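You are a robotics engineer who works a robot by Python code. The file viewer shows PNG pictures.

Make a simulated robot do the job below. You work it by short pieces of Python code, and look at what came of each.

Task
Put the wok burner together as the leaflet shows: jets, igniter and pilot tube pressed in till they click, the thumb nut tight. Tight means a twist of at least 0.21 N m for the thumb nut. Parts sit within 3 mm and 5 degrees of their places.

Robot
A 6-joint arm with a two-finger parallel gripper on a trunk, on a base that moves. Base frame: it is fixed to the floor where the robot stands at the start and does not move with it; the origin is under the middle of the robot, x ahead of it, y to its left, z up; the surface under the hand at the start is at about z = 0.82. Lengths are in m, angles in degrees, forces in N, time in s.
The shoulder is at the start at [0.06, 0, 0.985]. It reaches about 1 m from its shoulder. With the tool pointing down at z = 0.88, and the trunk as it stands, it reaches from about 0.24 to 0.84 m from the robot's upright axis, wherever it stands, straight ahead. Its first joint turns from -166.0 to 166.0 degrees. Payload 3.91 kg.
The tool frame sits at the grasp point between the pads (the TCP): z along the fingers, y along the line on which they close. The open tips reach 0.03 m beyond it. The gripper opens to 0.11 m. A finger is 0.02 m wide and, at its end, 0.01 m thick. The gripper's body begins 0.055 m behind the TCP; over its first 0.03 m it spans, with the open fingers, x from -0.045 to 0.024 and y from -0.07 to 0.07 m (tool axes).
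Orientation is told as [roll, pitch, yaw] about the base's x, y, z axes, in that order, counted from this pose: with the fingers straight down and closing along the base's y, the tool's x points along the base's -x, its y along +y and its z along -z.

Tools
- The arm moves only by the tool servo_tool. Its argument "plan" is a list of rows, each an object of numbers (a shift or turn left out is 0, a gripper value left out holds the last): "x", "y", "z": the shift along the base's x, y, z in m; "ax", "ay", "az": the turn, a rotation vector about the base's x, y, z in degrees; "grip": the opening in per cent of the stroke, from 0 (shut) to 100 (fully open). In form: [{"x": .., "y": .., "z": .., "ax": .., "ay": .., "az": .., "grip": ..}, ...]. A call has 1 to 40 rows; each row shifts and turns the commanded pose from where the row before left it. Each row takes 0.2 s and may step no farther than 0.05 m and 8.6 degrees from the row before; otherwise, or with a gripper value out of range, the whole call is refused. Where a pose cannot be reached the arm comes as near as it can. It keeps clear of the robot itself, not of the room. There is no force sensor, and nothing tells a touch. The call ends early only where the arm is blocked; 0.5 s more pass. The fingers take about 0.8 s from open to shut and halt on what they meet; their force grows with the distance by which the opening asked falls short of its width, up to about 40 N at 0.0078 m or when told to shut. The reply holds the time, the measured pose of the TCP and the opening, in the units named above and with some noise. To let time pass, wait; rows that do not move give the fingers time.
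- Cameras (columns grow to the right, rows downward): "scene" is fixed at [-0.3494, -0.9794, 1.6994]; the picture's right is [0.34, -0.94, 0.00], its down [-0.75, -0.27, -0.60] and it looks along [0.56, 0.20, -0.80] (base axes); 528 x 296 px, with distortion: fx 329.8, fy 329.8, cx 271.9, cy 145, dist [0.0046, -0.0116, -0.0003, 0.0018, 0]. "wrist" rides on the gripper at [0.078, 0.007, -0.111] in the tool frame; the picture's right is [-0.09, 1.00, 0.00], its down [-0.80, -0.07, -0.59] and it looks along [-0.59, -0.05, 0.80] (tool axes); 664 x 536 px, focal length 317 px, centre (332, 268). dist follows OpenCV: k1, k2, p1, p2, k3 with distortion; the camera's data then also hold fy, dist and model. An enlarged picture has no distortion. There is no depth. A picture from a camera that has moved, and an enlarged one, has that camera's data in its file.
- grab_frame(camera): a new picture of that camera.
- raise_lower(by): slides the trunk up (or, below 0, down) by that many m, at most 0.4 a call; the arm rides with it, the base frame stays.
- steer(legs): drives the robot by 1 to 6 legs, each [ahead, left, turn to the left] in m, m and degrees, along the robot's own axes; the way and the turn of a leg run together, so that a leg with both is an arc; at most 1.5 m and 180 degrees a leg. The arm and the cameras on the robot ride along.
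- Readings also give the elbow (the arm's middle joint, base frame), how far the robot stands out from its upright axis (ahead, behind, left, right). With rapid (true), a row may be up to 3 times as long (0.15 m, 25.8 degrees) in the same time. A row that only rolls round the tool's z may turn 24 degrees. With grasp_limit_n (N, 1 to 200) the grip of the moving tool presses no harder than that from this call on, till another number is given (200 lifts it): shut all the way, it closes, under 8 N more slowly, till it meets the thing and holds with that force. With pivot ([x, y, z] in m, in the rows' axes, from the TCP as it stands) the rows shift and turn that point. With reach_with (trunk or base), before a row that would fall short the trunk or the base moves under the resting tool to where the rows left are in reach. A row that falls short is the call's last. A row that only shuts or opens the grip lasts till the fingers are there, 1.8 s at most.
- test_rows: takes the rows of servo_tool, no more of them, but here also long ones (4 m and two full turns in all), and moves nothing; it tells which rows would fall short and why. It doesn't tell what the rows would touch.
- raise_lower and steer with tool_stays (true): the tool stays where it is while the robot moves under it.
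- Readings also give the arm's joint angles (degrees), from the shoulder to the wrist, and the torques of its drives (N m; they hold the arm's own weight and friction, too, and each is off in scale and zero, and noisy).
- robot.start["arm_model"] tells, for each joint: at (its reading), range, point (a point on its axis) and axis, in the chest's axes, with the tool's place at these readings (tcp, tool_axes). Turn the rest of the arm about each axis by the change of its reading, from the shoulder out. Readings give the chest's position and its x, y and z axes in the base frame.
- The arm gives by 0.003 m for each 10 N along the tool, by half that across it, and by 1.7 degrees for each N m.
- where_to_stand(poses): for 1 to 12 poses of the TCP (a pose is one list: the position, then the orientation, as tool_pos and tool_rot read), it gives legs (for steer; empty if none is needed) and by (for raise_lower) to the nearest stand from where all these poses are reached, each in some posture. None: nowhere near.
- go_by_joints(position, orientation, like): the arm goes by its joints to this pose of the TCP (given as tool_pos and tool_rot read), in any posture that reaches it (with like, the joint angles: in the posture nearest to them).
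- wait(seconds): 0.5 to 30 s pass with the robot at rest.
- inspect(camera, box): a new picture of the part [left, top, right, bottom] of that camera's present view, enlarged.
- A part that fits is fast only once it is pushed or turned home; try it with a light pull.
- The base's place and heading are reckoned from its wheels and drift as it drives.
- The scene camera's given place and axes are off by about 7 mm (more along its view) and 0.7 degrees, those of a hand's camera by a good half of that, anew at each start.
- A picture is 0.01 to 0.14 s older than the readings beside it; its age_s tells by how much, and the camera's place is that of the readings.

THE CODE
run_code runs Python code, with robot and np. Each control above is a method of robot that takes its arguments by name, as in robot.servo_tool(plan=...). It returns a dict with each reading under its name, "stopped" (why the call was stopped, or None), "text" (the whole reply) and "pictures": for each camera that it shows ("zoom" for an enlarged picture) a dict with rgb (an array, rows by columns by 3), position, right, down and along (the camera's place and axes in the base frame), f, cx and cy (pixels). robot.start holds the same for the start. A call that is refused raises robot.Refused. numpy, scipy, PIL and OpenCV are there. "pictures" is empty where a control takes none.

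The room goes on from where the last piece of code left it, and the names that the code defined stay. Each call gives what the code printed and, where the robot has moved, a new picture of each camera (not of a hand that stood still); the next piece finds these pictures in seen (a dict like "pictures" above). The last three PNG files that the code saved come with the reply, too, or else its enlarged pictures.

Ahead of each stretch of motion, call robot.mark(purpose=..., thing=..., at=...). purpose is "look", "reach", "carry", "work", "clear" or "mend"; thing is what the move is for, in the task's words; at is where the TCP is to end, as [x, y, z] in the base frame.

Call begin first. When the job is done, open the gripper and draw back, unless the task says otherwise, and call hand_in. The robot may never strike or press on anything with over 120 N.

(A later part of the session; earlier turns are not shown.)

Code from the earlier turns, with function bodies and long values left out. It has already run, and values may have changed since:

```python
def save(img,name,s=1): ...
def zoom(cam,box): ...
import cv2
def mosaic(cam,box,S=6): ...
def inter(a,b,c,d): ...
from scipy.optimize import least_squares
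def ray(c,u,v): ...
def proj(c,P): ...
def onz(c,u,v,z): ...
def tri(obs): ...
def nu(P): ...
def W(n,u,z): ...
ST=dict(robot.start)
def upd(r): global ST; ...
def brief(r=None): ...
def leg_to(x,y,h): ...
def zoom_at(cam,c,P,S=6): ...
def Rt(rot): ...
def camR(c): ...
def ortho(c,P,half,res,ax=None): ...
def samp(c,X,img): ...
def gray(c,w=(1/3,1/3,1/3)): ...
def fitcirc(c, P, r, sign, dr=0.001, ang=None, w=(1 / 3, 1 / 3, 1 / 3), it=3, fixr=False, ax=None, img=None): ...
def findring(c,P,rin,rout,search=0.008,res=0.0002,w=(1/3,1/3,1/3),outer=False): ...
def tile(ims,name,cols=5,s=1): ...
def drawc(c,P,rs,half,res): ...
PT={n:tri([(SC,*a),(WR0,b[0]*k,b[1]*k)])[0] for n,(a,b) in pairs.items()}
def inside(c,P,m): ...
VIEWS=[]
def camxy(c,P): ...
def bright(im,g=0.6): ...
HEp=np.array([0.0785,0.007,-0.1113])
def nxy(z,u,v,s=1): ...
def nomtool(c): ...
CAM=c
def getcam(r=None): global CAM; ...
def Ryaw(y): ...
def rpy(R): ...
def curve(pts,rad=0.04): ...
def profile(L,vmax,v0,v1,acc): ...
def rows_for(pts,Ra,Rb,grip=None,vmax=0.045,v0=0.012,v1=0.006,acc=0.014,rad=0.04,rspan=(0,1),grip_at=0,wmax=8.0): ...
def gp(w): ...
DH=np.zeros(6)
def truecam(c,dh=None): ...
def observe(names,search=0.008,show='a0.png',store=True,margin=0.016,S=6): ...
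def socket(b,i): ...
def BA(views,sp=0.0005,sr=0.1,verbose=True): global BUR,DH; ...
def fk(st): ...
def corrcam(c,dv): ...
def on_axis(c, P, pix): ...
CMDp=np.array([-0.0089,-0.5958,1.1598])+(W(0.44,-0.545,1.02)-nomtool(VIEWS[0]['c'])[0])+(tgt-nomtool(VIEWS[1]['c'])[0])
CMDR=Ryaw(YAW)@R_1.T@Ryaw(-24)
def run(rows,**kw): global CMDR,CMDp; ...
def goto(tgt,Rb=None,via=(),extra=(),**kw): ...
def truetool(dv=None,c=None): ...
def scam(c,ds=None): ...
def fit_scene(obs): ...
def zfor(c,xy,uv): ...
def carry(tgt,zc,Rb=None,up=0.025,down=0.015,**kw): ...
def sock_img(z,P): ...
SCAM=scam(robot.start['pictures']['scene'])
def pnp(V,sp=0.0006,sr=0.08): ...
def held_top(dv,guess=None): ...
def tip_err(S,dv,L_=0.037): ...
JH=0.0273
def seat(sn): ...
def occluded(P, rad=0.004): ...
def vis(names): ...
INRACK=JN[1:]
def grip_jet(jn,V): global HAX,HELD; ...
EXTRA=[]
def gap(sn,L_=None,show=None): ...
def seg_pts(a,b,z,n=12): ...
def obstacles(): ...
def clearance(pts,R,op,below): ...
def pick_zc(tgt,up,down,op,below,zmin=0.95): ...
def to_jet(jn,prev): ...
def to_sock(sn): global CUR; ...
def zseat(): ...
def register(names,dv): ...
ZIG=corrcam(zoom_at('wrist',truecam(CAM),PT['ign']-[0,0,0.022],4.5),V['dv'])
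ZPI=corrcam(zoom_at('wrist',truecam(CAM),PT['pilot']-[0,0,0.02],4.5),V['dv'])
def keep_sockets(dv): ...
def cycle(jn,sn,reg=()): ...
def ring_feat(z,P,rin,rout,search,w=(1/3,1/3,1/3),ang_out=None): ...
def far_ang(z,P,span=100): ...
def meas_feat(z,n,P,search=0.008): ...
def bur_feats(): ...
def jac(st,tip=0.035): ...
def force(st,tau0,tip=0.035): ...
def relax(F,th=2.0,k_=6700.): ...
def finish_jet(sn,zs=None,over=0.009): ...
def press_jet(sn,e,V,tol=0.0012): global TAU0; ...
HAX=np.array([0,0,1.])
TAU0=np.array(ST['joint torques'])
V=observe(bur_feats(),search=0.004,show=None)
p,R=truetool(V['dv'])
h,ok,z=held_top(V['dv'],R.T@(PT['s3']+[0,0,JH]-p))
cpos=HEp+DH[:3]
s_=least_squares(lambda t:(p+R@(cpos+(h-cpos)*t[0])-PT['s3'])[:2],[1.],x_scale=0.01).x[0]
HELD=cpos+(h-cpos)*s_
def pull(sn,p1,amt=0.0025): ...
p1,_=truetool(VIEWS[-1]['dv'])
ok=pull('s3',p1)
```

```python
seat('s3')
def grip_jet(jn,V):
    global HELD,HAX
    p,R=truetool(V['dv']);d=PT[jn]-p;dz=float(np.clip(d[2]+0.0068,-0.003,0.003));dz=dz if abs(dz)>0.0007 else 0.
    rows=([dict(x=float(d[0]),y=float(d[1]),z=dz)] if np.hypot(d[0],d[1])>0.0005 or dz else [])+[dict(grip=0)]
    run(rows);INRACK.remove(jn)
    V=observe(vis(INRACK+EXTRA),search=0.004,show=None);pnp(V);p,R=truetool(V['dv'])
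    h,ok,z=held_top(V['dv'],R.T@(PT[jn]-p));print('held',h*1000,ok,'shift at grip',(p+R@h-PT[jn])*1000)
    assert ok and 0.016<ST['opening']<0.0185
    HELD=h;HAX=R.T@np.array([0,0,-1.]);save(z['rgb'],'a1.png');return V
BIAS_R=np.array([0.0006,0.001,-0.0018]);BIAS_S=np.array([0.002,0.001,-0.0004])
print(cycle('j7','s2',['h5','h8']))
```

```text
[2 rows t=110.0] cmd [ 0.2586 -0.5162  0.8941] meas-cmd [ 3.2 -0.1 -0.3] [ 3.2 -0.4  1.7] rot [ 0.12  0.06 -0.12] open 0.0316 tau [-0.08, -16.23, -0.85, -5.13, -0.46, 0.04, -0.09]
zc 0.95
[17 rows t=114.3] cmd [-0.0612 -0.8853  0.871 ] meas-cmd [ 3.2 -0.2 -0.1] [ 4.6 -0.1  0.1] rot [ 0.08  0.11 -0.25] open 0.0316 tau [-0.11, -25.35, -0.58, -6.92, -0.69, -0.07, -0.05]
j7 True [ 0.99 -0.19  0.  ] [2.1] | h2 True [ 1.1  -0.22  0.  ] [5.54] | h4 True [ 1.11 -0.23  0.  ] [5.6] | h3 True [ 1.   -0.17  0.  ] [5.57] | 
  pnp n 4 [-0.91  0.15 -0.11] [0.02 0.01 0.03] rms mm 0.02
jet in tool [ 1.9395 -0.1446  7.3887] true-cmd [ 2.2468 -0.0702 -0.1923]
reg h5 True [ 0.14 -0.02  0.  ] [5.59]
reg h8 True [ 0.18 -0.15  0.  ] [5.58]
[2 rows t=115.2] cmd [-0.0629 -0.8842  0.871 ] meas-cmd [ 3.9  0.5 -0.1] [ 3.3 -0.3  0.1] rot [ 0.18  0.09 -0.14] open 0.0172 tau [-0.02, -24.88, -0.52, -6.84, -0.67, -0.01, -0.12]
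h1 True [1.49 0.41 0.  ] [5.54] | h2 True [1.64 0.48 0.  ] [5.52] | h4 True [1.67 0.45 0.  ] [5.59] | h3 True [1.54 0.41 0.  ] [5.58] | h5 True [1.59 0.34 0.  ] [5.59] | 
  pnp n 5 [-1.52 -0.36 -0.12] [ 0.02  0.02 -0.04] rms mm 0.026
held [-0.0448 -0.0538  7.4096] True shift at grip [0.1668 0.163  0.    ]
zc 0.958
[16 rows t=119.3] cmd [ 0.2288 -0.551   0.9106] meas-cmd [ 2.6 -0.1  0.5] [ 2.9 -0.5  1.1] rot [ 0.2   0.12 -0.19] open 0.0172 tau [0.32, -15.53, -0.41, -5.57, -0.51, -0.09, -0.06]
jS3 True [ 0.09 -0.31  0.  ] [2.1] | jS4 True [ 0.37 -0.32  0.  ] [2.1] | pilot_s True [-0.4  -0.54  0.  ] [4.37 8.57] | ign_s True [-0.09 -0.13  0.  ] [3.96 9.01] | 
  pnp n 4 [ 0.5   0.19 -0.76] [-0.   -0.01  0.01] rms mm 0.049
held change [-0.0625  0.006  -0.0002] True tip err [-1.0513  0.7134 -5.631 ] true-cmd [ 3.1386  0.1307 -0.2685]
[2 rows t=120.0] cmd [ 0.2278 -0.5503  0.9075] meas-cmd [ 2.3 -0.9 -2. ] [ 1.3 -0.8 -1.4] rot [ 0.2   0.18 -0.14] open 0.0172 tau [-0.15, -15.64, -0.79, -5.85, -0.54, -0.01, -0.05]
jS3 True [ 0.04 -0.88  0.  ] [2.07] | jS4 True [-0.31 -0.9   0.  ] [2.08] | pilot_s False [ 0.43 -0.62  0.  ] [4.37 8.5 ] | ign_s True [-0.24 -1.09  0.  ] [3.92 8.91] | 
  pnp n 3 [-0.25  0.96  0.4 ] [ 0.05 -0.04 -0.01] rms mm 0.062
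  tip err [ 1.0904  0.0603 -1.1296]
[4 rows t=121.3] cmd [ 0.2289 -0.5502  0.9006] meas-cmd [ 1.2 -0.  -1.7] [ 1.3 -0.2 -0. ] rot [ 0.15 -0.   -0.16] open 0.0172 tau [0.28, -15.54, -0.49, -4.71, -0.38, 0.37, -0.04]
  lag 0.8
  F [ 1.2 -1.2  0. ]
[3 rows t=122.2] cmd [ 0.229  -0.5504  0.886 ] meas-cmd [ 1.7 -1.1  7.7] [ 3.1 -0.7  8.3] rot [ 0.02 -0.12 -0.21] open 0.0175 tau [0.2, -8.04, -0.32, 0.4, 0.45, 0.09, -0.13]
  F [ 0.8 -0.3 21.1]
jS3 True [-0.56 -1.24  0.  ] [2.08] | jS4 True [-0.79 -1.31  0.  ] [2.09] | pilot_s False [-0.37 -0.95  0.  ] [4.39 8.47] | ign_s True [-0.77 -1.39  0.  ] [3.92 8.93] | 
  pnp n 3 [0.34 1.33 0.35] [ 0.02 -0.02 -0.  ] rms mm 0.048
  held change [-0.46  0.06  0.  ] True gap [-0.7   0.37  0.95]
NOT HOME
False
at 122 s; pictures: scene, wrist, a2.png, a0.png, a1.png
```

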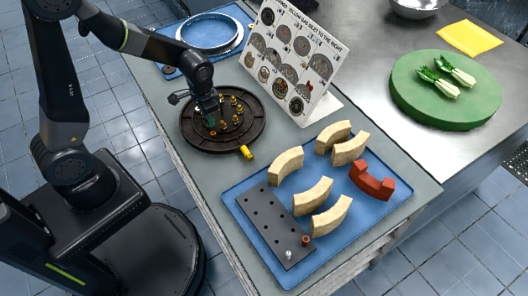

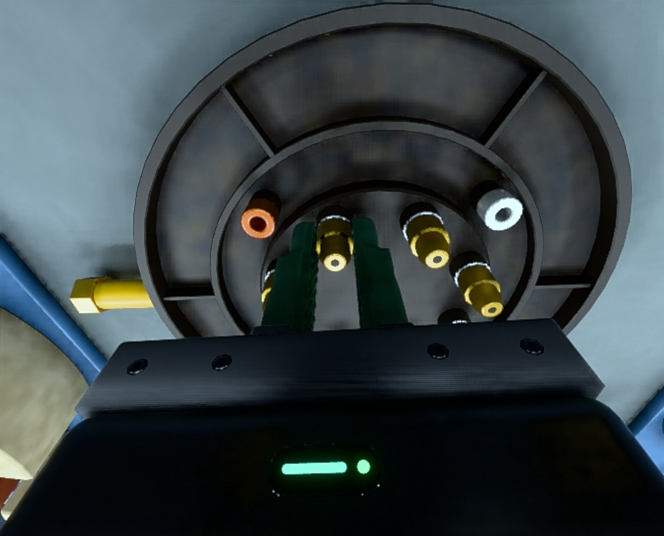

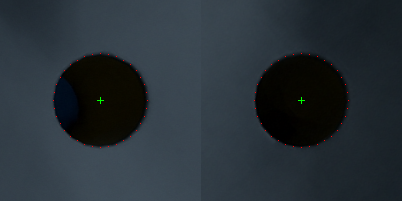

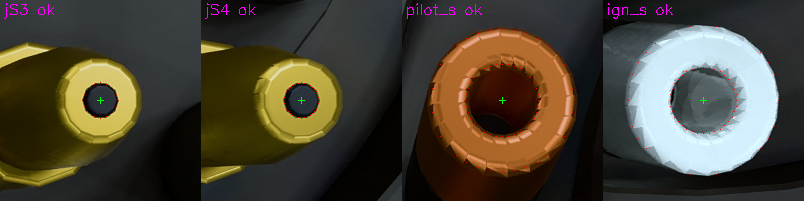

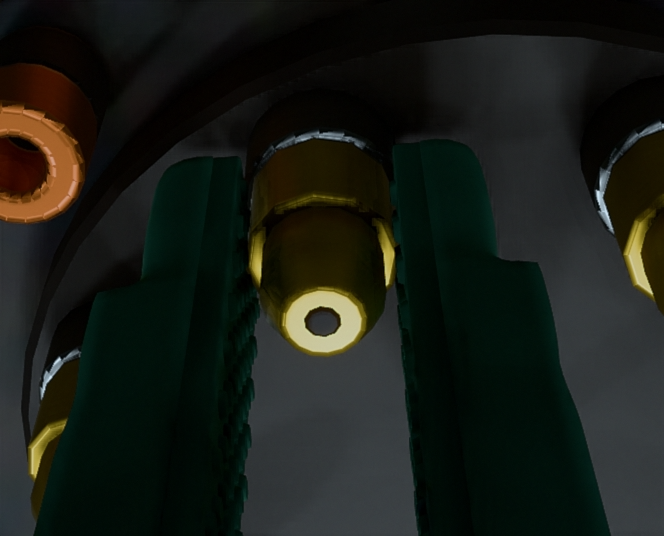

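```python
p1,_=truetool(VIEWS[-1]['dv']);ok=pull('s2',p1)
if ok: seat('s2')
ZR=0.8361
def circ_on_plane(c,pix,z):
    P=np.array([onz(c,u,v,z)[:2] for u,v in pix]);s=least_squares(lambda x:np.linalg.norm(P-x[:2],axis=1)-x[2],[*P.mean(0),0.007],x_scale=0.001);return s.x,np.abs(s.fun).max()*1000
print('pilot',PT['pilot'],'ign',PT['ign'])
print('pilot foot',circ_on_plane(ZPI,np.array([(845,163),(878,153),(915,154),(960,170),(1000,195),(1032,228),(1050,262),(1048,292)])/2,ZR))
print('pilot foot',on_axis(ZPI,PT['pilot'],np.array([(845,163),(878,153),(915,154),(960,170),(1000,195),(1032,228),(1050,262),(1048,292)])/2))
print('pilot top',on_axis(ZPI,PT['pilot'],np.array([(273,712),(290,668),(340,640),(420,638),(520,658),(620,712),(680,800),(670,865),(600,903),(500,900),(380,860),(300,790)])/2))
print('pilot dark',on_axis(ZPI,PT['pilot'],np.array([(333,725),(355,692),(410,678),(470,683),(530,703),(585,742),(618,800),(590,855),(540,868),(470,860),(400,828),(345,775)])/2))
print('pilot collar foot',on_axis(ZPI,PT['pilot'],np.array([(440,525),(510,511),(600,513),(680,545),(735,595),(768,660),(772,712)])/2))
print('ign foot',circ_on_plane(ZIG,np.array([(720,213),(765,199),(810,198),(860,220),(910,255),(960,305),(985,365),(988,415),(975,450)])/2,ZR))
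print('ign shoulder',on_axis(ZIG,PT['ign'],np.array([(225,402),(272,380),(340,382),(420,412),(500,472),(560,555),(580,630),(560,682),(490,711)])/2))
print('ign top',on_axis(ZIG,PT['ign'],np.array([(158,550),(175,515),(215,503),(270,513),(335,550),(378,603),(388,650),(370,690),(320,700),(250,673),(170,592)])/2))
print('ign tip',zfor(ZIG,PT['ign'][:2],(52,339)))
```

```text
[2 rows t=122.8] cmd [ 0.229  -0.5504  0.8965] meas-cmd [ 1.7 -1.1 -2.8] [ 3.1 -0.7 -2.2] rot [ 0.04 -0.05 -0.25] open 0.0173 tau [-0.54, -17.64, -0.52, -3.95, -0.46, 0.88, -0.09]
  F [ 2.8 -3.2 -4.9]
jS3 True [-0.35 -1.26  0.  ] [2.08] | jS4 True [-0.49 -1.32  0.  ] [2.1] | pilot_s True [-0.33 -1.06  0.  ] [4.38 8.51] | ign_s True [-0.57 -1.35  0.  ] [3.93 8.94] | 
  pnp n 4 [0.24 1.29 0.28] [-0.   -0.01  0.02] rms mm 0.054
  held change [-0.64  0.04  0.  ] True gap [-0.72  0.53  1.  ]
HOLDS -0.05
pilot [-0.0442 -0.957   0.884 ] ign [-0.0894 -0.9253  0.8868]
pilot foot (array([-0.0443, -0.9574,  0.007 ]), np.float64(0.13274084170855713))
pilot foot (array([0.9817, 0.1387]), np.float64(1.2982615815726462e-06))
pilot top (array([0.8823, 0.0091]), np.float64(0.3190093554909096))
pilot dark (array([0.8824, 0.0063]), np.float64(0.16693981411624367))
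pilot collar foot (array([0.8722, 0.0085]), np.float64(0.34893654822750264))
ign foot (array([-0.0894, -0.9255,  0.0069]), np.float64(0.14204165377821806))
ign shoulder (array([0.8663, 0.007 ]), np.float64(0.08565636492579004))
ign top (array([0.8724, 0.004 ]), np.float64(0.08221833678567075))
ign tip (np.float64(0.8805514685573225), array([0.651 , 1.4126]))
at 123 s; pictures: scene, wrist, a1.png
```

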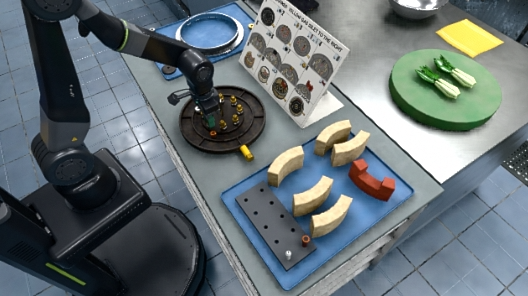

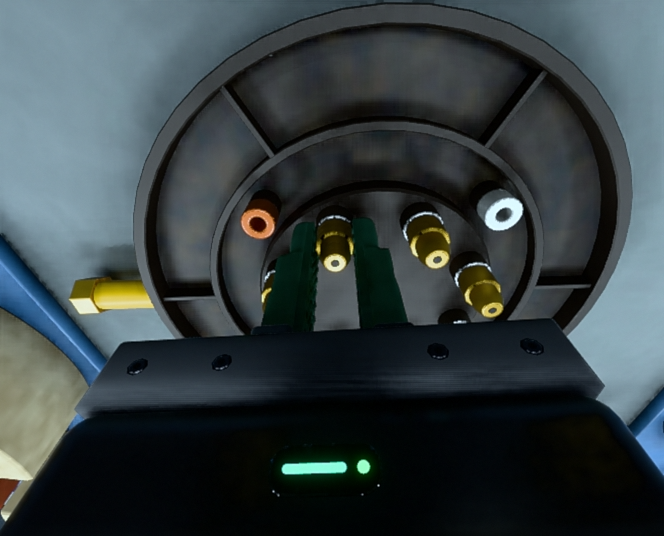

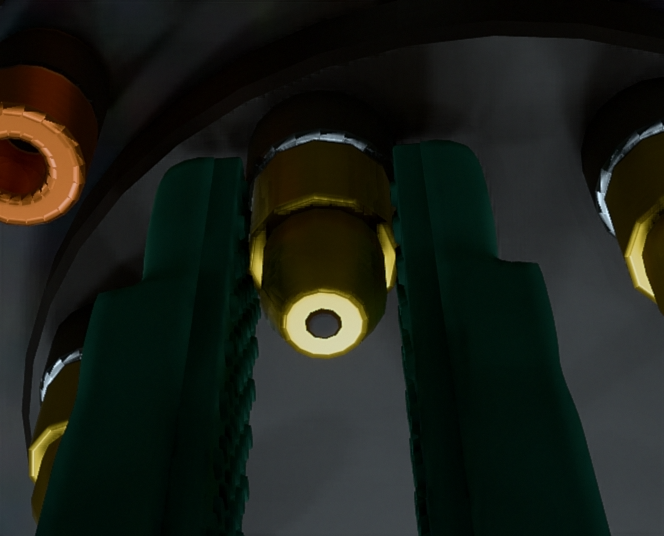

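```python
PT['pilot']=np.array([-0.0443,-0.9573,0.8824]);PT['ign']=np.array([-0.0894,-0.9254,0.8724]);PT['h7']=PT['h7']+[0.00014,0,0];EXTRA.append('h7')
def meas_part(z,kind,P,search=0.003,ax=None):
    if kind=='pilot':
        Q,s=findring(z,P,0.0063,0.0087,search=search,w=(1,0,-0.5));Q,r,e=fitcirc(z,Q,0.0063,1,0.0008,w=(1,0,-0.3));return Q,[r],e<0.00012 and abs(r-0.0063)<0.0004
    else:
        Q,s=findring(z,P,0.0015,0.004,search=search,outer=True);Q,r,e=fitcirc(z,Q,0.004,-1,0.0008);return Q,[r],e<0.00012 and abs(r-0.004)<0.0003
def to_part(kind,name,ztcp,prev):
    robot.mark(purpose='clear',thing=prev,at=(CMDp+[0,0,0.04]).tolist())
    run([dict(z=-0.002,grip=gp(0.028)),dict()])
    tgt=np.array([*PT[kind][:2],ztcp])-[0.0015,0.0005,-0.0003]
    robot.mark(purpose='reach',thing=name,at=tgt.tolist())
    zc=pick_zc(tgt,0.04,0.04,0.03,0.03,0.965);print('zc',zc)
    carry(tgt,zc,up=0.04,down=0.04,v0=0.015,v1=0.005,grip=gp(0.032),grip_at=0.3)
    V=observe(vis(EXTRA),search=0.004,show=None);pnp(V);p,R=truetool(V['dv']);print('part in tool',R.T@(PT[kind]-p)*1000,'true-cmd',(p-CMDp)*1000)
    z=corrcam(zoom_at('wrist',truecam(CAM),PT[kind]-[0,0,0.02],3.5),V['dv']);Q,rs,ok=meas_part(z,kind,PT[kind]);print((Q-PT[kind])*1000,rs,ok);save(bright(z['rgb'],0.8),'a1.png',2)
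    return V
V=to_part('pilot','pilot tube',0.888,'jet')
```

```text
[2 rows t=123.5] cmd [ 0.229  -0.5504  0.8945] meas-cmd [ 2.3 -0.  -1.3] [ 1.7  0.9 -0.1] rot [-0.08 -0.06 -0.3 ] open 0.0283 tau [0.17, -15.6, -0.77, -5.44, -0.38, 0.07, -0.15]
zc 0.965
[17 rows t=127.8] cmd [-0.0458 -0.9578  0.8883] meas-cmd [3.  0.6 0.6] [1.5 0.  0.7] rot [ 0.1   0.18 -0.11] open 0.0325 tau [-0.13, -28.29, -0.65, -7.24, -0.79, -0.09, -0.03]
h4 True [1.97 0.21 0.  ] [5.6] | h6 True [1.93 0.07 0.  ] [5.56] | h5 True [1.79 0.05 0.  ] [5.57] | h8 True [1.95 0.15 0.  ] [5.62] | h7 True [ 1.78 -0.1   0.  ] [5.57] | 
  pnp n 5 [-1.82  0.01 -0.14] [-0.01  0.05 -0.06] rms mm 0.061
part in tool [-0.2921  0.118   6.3841] true-cmd [1.2207 0.572  0.4853]
[0.1646 0.2251 0.    ] [np.float64(0.006307181265298608)] True
at 128 s; pictures: scene, wrist, a1.png
```

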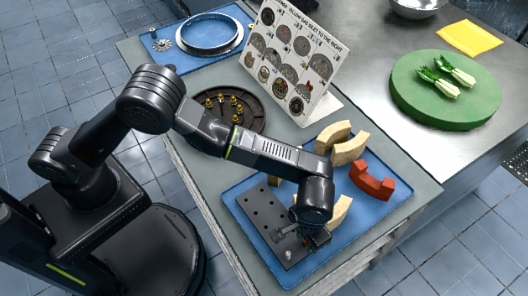

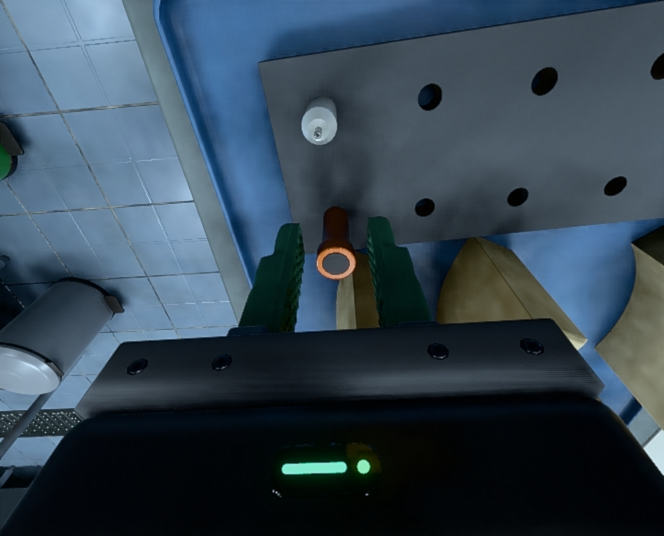

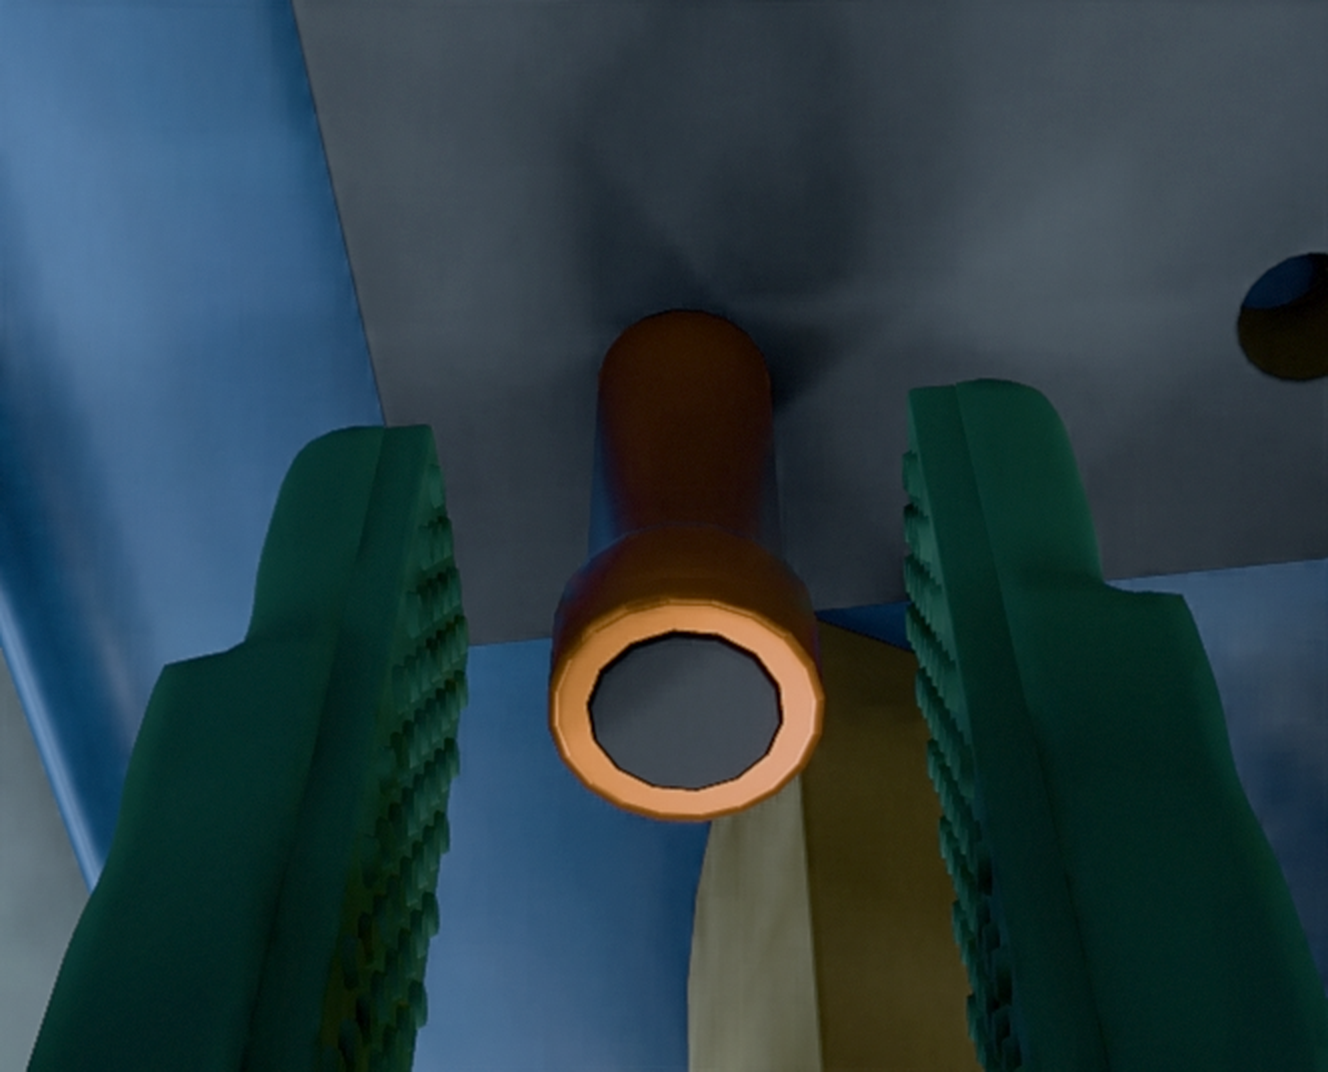

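```python
z=corrcam(zoom_at('wrist',truecam(CAM),PT['ign'],5),V['dv']);Q,rs,ok=meas_part(z,'ign',PT['ign']);print('ign',(Q-PT['ign'])*1000,rs,ok)
if ok: PT['ign']=Q
PH={'pilot':0.8824-ZR,'ign':0.8724-ZR}
def near_ang(z,P,span=75):
    d=z['position']-P;a=np.degrees(np.arctan2(d[1],d[0]));return np.arange(a-span,a+span,2.)
def held_part(kind,dv,top,foot,name='a1.png'):
    p,R=truetool(dv);z=corrcam(zoom_at('wrist',truecam(CAM),p+R@((top+foot)/2),3.5),dv)
    Q,rs,ok=meas_part(z,kind,p+R@top);F0=p+R@foot
    w=(-1,0,1) if kind=='pilot' else (1/3,1/3,1/3)
    F,r,e=fitcirc(z,F0,0.0069,0 if kind=='ign' else 1,0.0012,ang=near_ang(z,F0),w=w,fixr=True)
    im=bright(z['rgb'],0.8).copy()
    for C,rr in((Q,rs[0]),(F,0.0069)):
        for a in np.radians(np.arange(0,360,10)):
            u,v=proj(z,C+rr*np.array([np.cos(a),np.sin(a),0]));cv2.circle(im,(int(u),int(v)),0,(0,255,0),-1)
    save(im,name,1.5);t,f=R.T@(Q-p),R.T@(F-p);print('  top',(t*1000).round(2),ok,'foot',(f*1000).round(2),round(e*1000,3));return t,f
def grip_part(kind,V):
    p,R=truetool(V['dv']);d=PT[kind]-p
    run(([dict(x=float(d[0]),y=float(d[1]))] if np.hypot(d[0],d[1])>0.0005 else [])+[dict(grip=0)])
    V=observe(vis(EXTRA),search=0.004,show=None);pnp(V);p,R=truetool(V['dv'])
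    return held_part(kind,V['dv'],R.T@(PT[kind]-p),R.T@(PT[kind]-[0,0,PH[kind]]-p),'a2.png')
TOP,FOOT=grip_part('pilot',V)
```

```text
ign [ 0.0567 -0.0084  0.    ] [np.float64(0.003982762733059638)] True
[1 rows t=128.6] cmd [-0.0458 -0.9578  0.8883] meas-cmd [2.7 0.7 0.7] [1.2 0.2 0.9] rot [ 0.17  0.2  -0.11] open 0.0164 tau [0.14, -27.4, -0.75, -7.48, -0.68, -0.09, -0.07]
h4 True [1.58 0.1  0.  ] [5.59] | h6 True [ 1.54 -0.04  0.  ] [5.57] | h5 True [ 1.38 -0.06  0.  ] [5.57] | h8 True [1.53 0.01 0.  ] [5.6] | h7 True [ 1.37 -0.21  0.  ] [5.58] | 
  pnp n 5 [-1.39  0.13 -0.16] [-0.01  0.05 -0.06] rms mm 0.056
  top [-0.43 -0.01  6.47] True foot [-0.76  0.25 52.77] 0.051
at 129 s; pictures: scene, wrist, a2.png
```

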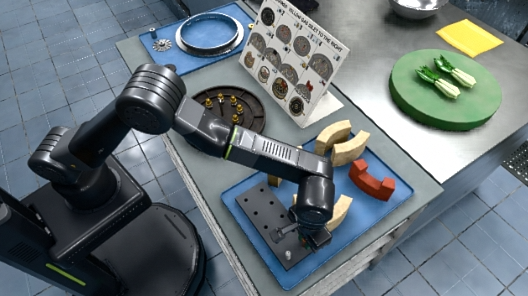

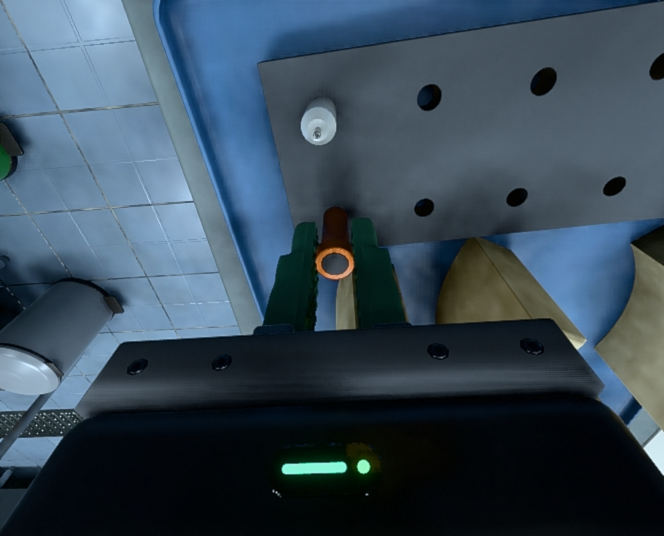

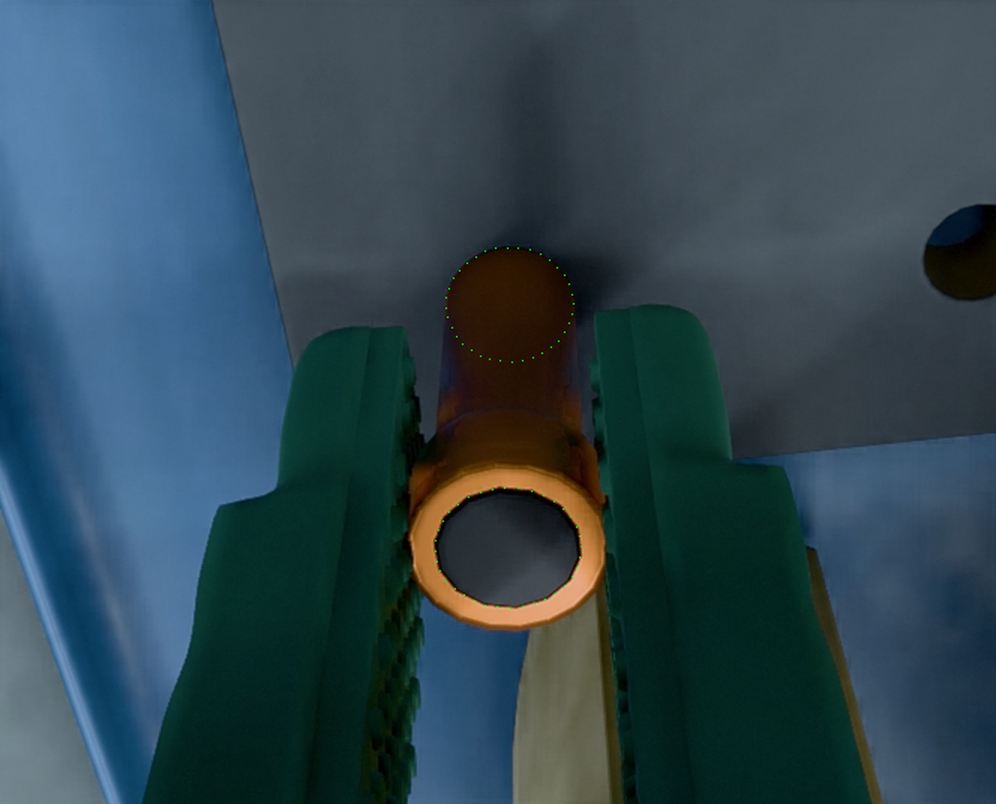

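```python
SHANK=0.010
def part_tip(dv,L_=SHANK):
    p,R=truetool(dv);a=(FOOT-TOP)/np.linalg.norm(FOOT-TOP);return p+R@(FOOT+a*L_)
def look_part(kind,sn,sp=0.0008,upd_=True):
    global TOP,FOOT
    V=observe(bur_feats(),search=0.004,show='a0.png');pnp(V,sp=sp);t,f=held_part(kind,V['dv'],TOP,FOOT)
    print('  change',((t-TOP)*1000).round(2),((f-FOOT)*1000).round(2))
    if upd_: TOP,FOOT=t,f
    e=PT[sn]-part_tip(V['dv']);p,R=truetool(V['dv']);print('  tip err',(e*1000).round(2),'true-cmd',((p-CMDp)*1000).round(2));return V,e
def part_to(kind,name,sn):
    global CUR;CUR=sn
    tgt=PT[sn]-CMDR@(FOOT+[0,0,SHANK])+[0,0,0.006]-BIAS_S
    robot.mark(purpose='carry',thing=name,at=tgt.tolist())
    zc=pick_zc(tgt,0.04,0.035,0.018,FOOT[2]+0.012,max(0.965,tgt[2]+0.045));print('zc',zc)
    carry(tgt,zc,up=0.04,down=0.035)
    return look_part(kind,sn)
BIAS_S=np.array([0.002,0.0005,-0.0004])
V,e=part_to('pilot','pilot tube','pilot_s')
zs=scam(zoom_at('scene',SCAM,PT['pilot_s']+[0,0,0.02]));save(bright(zs['rgb'],0.8),'a2.png',2.5)
```

```text
zc 0.9742726227502075
[16 rows t=132.8] cmd [ 0.1979 -0.5763  0.9293] meas-cmd [ 1.6  0.2 -0.5] [ 0.9 -0.9 -0.2] rot [ 0.06  0.28 -0.19] open 0.0164 tau [0.44, -14.39, -0.41, -6.14, -0.51, -0.07, -0.1]
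jS1 True [-0.5  -0.77  0.  ] [2.06] | jS2 True [-0.47 -1.02  0.  ] [2.07] | jS3 True [-0.67 -1.26  0.  ] [2.08] | jS4 True [-0.98 -1.32  0.  ] [2.09] | ign_s True [-0.95 -1.53  0.  ] [3.91 8.92] | 
  pnp n 5 [-0.11  1.19  0.91] [ 0.06 -0.04 -0.  ] rms mm 0.054
  top [-0.46 -0.02  6.47] True foot [-0.2   0.76 52.77] 0.127
  change [-0.03 -0.   -0.  ] [0.57 0.51 0.  ]
  tip err [ 0.9  -1.96 -6.79] true-cmd [1.45 1.41 0.39]
at 133 s; pictures: scene, wrist, a0.png, a1.png, a2.png
```

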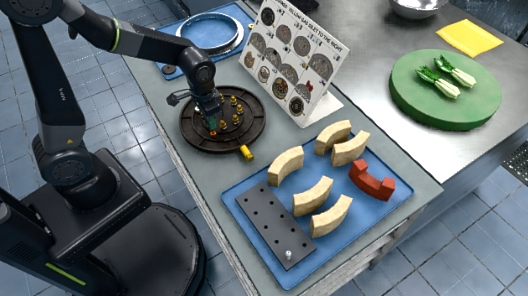

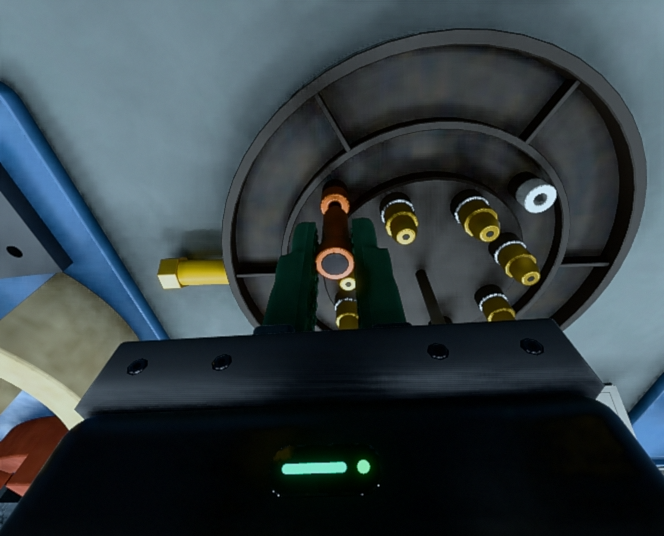

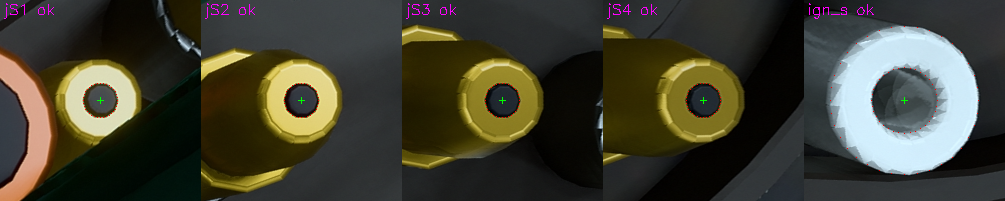

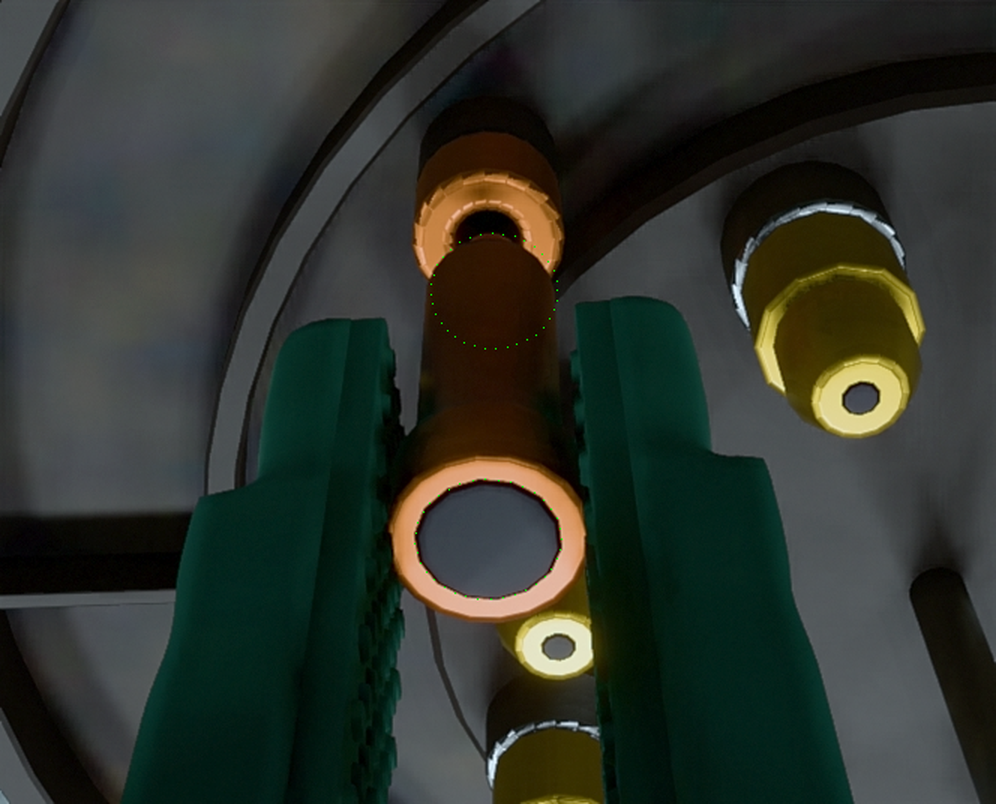

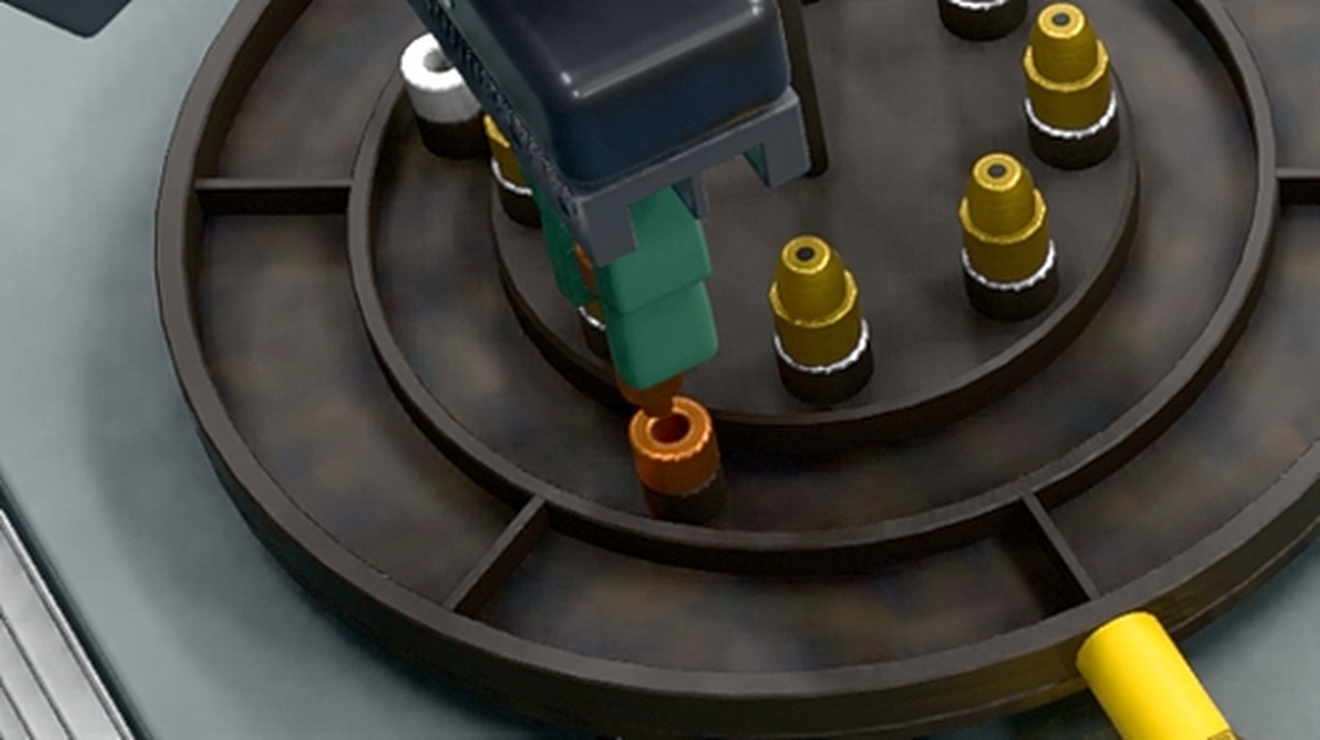

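```python
FOOT=np.array([-0.00076,0.00025,0.05277])
def look_part(kind,sn,sp=0.0008):
    V=observe(bur_feats(),search=0.004,show='a0.png');pnp(V,sp=sp);p,R=truetool(V['dv'])
    z=corrcam(zoom_at('wrist',truecam(CAM),p+R@(0.3*TOP+0.7*FOOT),3.5),V['dv']);Q,rs,ok=meas_part(z,kind,p+R@TOP)
    im=bright(z['rgb'],0.8).copy()
    for C,rr in((Q,rs[0]),(p+R@FOOT,0.0069)):
        for a in np.radians(np.arange(0,360,10)):
            u,v=proj(z,C+rr*np.array([np.cos(a),np.sin(a),0]));cv2.circle(im,(int(u-0.0),int(v-0.0)),0,(0,255,0),-1)
    save(im,'a1.png',1.5)
    e=PT[sn]-part_tip(V['dv']);print('  top change',((R.T@(Q-p)-TOP)*1000).round(2),ok,'tip err',(e*1000).round(2),'true-cmd',((p-CMDp)*1000).round(2));return V,e
e=PT['pilot_s']-part_tip(V['dv']);print(e*1000)
run([dict(x=float(e[0]),y=float(e[1]),z=float((e[2]+0.003)*0.6)),dict(z=float((e[2]+0.003)*0.4))])
V,e=look_part('pilot','pilot_s')
```

```text
[ 0.7333 -1.0536 -6.7871]
[2 rows t=133.5] cmd [ 0.1986 -0.5774  0.9255] meas-cmd [ 0.7 -1.3  0.2] [ 0.8 -0.2 -0.1] rot [ 0.02  0.19 -0.19] open 0.0164 tau [-0.5, -14.73, -0.65, -6.2, -0.66, 0.15, -0.07]
jS2 True [-0.14 -1.84  0.  ] [2.08] | jS3 True [-0.18 -1.89  0.  ] [2.09] | jS4 True [-0.19 -1.9   0.  ] [2.1] | ign_s True [-0.44 -2.02  0.  ] [3.93 8.96] | 
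  pnp n 4 [0.06 1.86 0.09] [ 0.06 -0.02 -0.01] rms mm 0.061
  top change [-0.01  0.01 -0.  ] True tip err [ 0.62  0.92 -2.9 ] true-cmd [0.75 0.54 0.29]
at 134 s; pictures: scene, wrist, a0.png, a1.png
```

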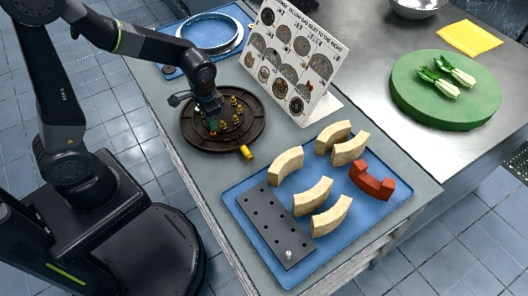

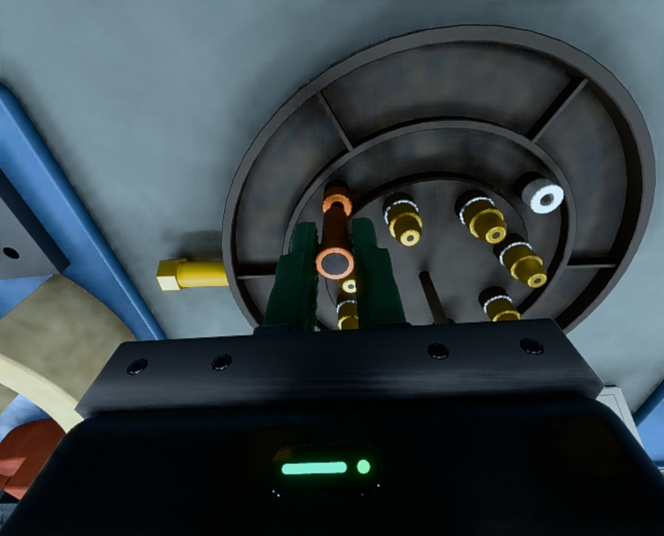

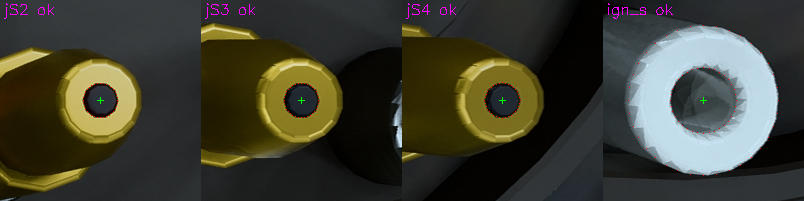

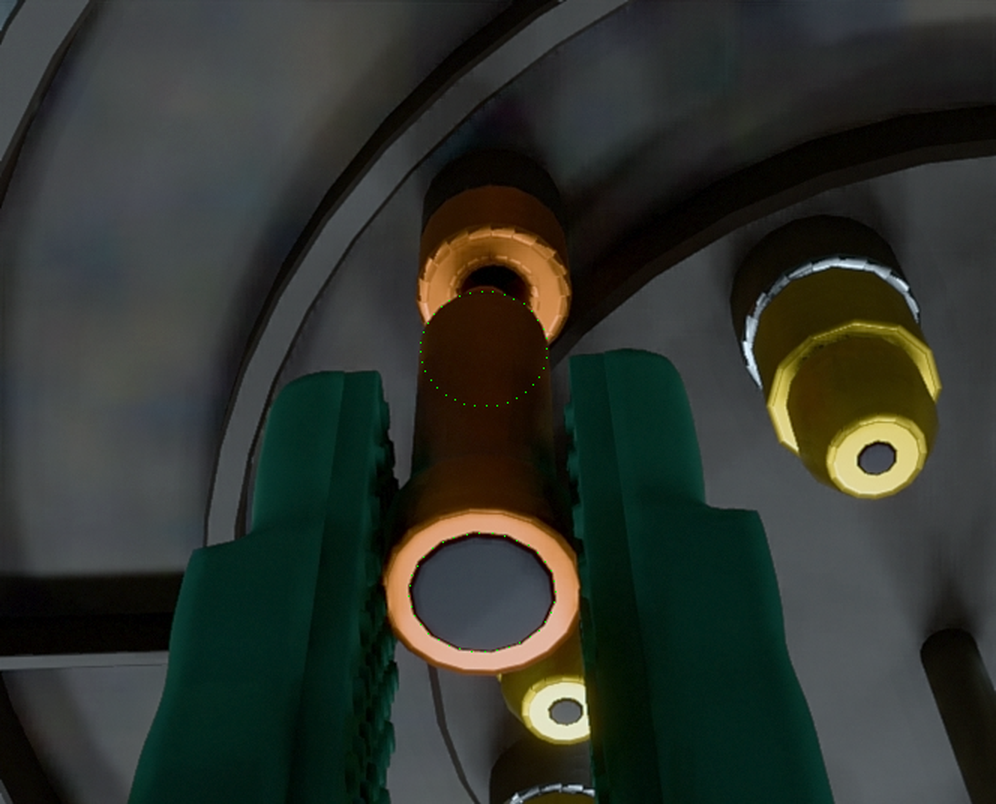

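```python
def lead_in(name,e,depth=0.004):
    global TAU0
    TAU0=np.array(ST['joint torques']);TAU0[[0,4,5]]=[0.1,-0.58,0]
    robot.mark(purpose='work',thing=name,at=(CMDp+e-[0,0,SHANK]).tolist())
    D=e[2]-depth;a=min(0,e[2]*0.35)
    run([dict(x=float(e[0]*0.9),y=float(e[1]*0.9),z=float(a)),dict(z=float((D-a)*0.45)),dict(z=float((D-a)*0.55))])
    F=force(ST,TAU0,FOOT[2]+0.005);print('  F',F.round(1));return F
F=lead_in('pilot tube',e);V,e=look_part('pilot','pilot_s',0.0015)
```

```text
[3 rows t=134.4] cmd [ 0.1992 -0.5765  0.9186] meas-cmd [ 2.5 -0.4 -0.7] [ 1.2  1.5 -1. ] rot [ 0.16  0.27 -0.2 ] open 0.0164 tau [-0.26, -15.13, -0.51, -5.59, -0.66, -0.08, -0.07]
  F [0.  0.2 0.5]
jS1 True [ 1.05 -0.56  0.  ] [2.07] | jS2 True [ 1.09 -0.75  0.  ] [2.07] | jS3 True [ 0.98 -0.94  0.  ] [2.09] | jS4 True [ 0.83 -0.97  0.  ] [2.1] | ign_s True [ 0.77 -1.09  0.  ] [3.92 8.93] | 
  pnp n 5 [-1.47  0.88  0.6 ] [ 0.02 -0.01  0.  ] rms mm 0.049
  top change [-0.  0. -0.] True tip err [-0.12  0.03  4.39] true-cmd [ 1.02  0.49 -0.1 ]
at 134 s; pictures: scene, wrist, a0.png, a1.png
```

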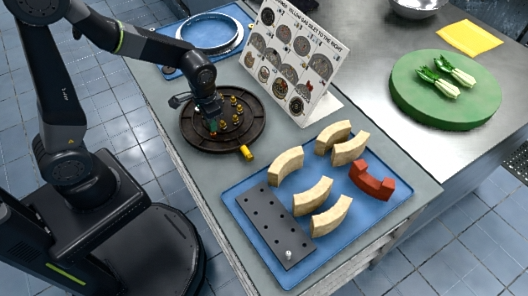

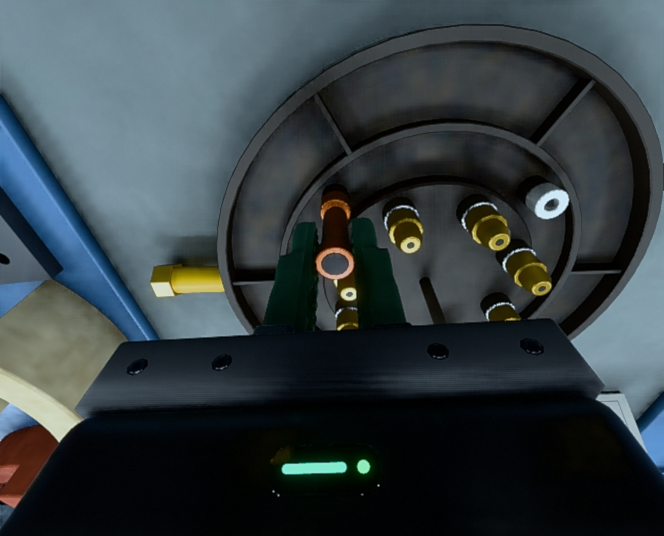

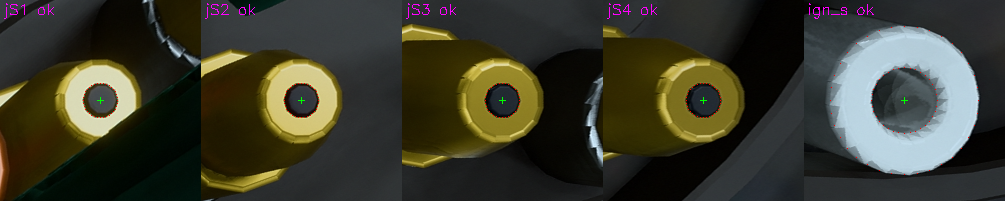

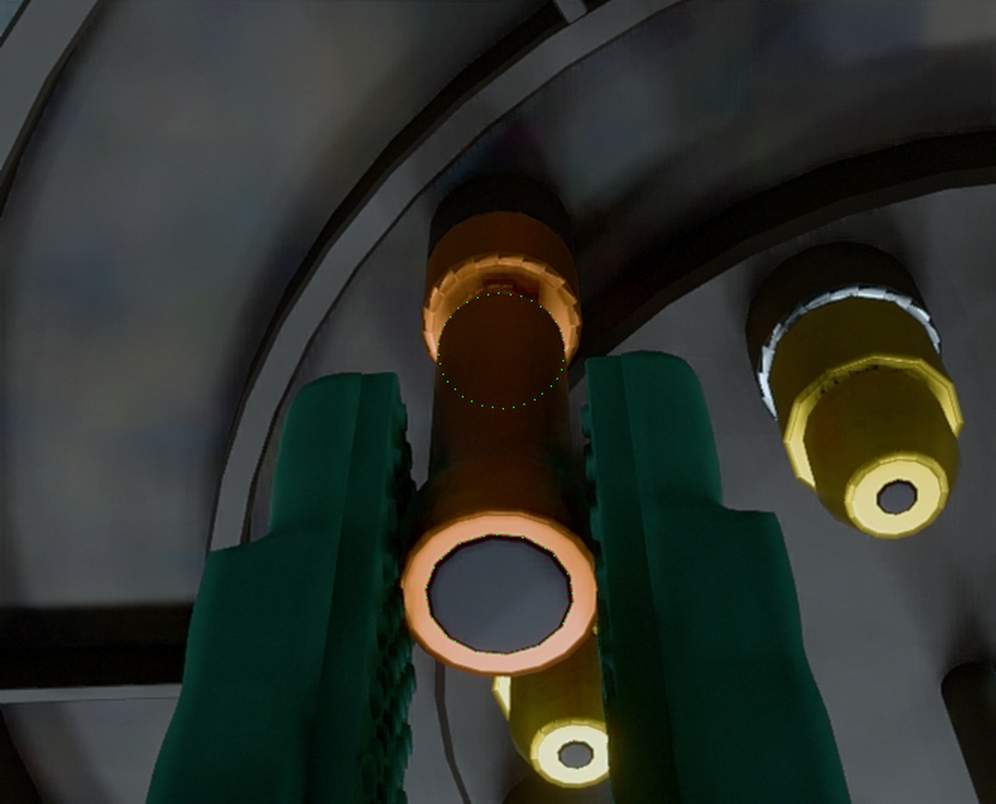

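```python
def home_part(kind,sn,e,over=0.009):
    D=(e[2]-SHANK)-over
    run([dict(z=float(D*0.35)),dict(z=float(D*0.3)),dict(z=float(D*0.2)),dict(z=float(D*0.15))])
    F=force(ST,TAU0,FOOT[2]);print('  F',F.round(1));V,e1=look_part(kind,sn,0.002);p1,_=truetool(V['dv'])
    if e1[2]<SHANK-0.0007: print('NOT HOME');return False
    d=relax(F,3.5)*0.8;D=p1[2]+0.0024-CMDp[2]
    run([dict(x=float(d[0]),y=float(d[1]),z=float(D*0.65)),dict(z=float(D*0.35))])
    F=force(ST,TAU0,FOOT[2]);print('  F',F.round(1));V,e2=look_part(kind,sn,0.002);p2,_=truetool(V['dv'])
    ok=abs(p2[2]-p1[2])<0.0004;print('HOLDS' if ok else 'CAME FREE',round((p2[2]-p1[2])*1000,2));return ok
ok=home_part('pilot','pilot_s',e)
```

```text
[4 rows t=135.4] cmd [ 0.1992 -0.5765  0.904 ] meas-cmd [1.9 0.6 8.8] [1.7 0.1 9.4] rot [-0.    0.01 -0.25] open 0.016 tau [0.06, -4.6, -0.56, -0.4, 0.3, -0.81, -0.08]
  F [-1.4  3.  28. ]
jS1 True [ 0.71 -0.13  0.  ] [2.08] | jS2 True [ 0.74 -0.02  0.  ] [2.09] | jS3 True [ 0.82 -0.05  0.  ] [2.1] | jS4 True [ 0.94 -0.14  0.  ] [2.12] | ign_s True [ 0.61 -0.16  0.  ] [3.94 8.97] | 
  pnp n 5 [-0.67  0.03 -0.11] [ 0.04 -0.    0.03] rms mm 0.061
  top change [-0.09 -0.   -0.  ] True tip err [-0.56  0.01 10.18] true-cmd [1.19 0.68 8.71]
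[2 rows t=136.0] cmd [ 0.1992 -0.5765  0.9151] meas-cmd [ 1.7  0.7 -2.3] [ 1.7  0.2 -1.7] rot [-0.01 -0.03 -0.25] open 0.016 tau [0.66, -17.04, -0.51, -5.47, -0.69, 0.41, -0.12]
  F [ 1.8 -0.9 -3.7]
jS1 True [ 0.62 -0.09  0.  ] [2.08] | jS2 True [0.7 0.  0. ] [2.09] | jS3 True [0.85 0.02 0.  ] [2.1] | jS4 True [ 1.07 -0.03  0.  ] [2.12] | ign_s True [0.69 0.05 0.  ] [3.95 8.98] | 
  pnp n 5 [-0.47 -0.06 -0.29] [-0.    0.01  0.04] rms mm 0.053
  top change [-0.11 -0.02  0.  ] True tip err [-0.64  0.04 10.32] true-cmd [ 1.25  0.69 -2.55]
HOLDS -0.15
at 136 s; pictures: scene, wrist, a0.png, a1.png
```

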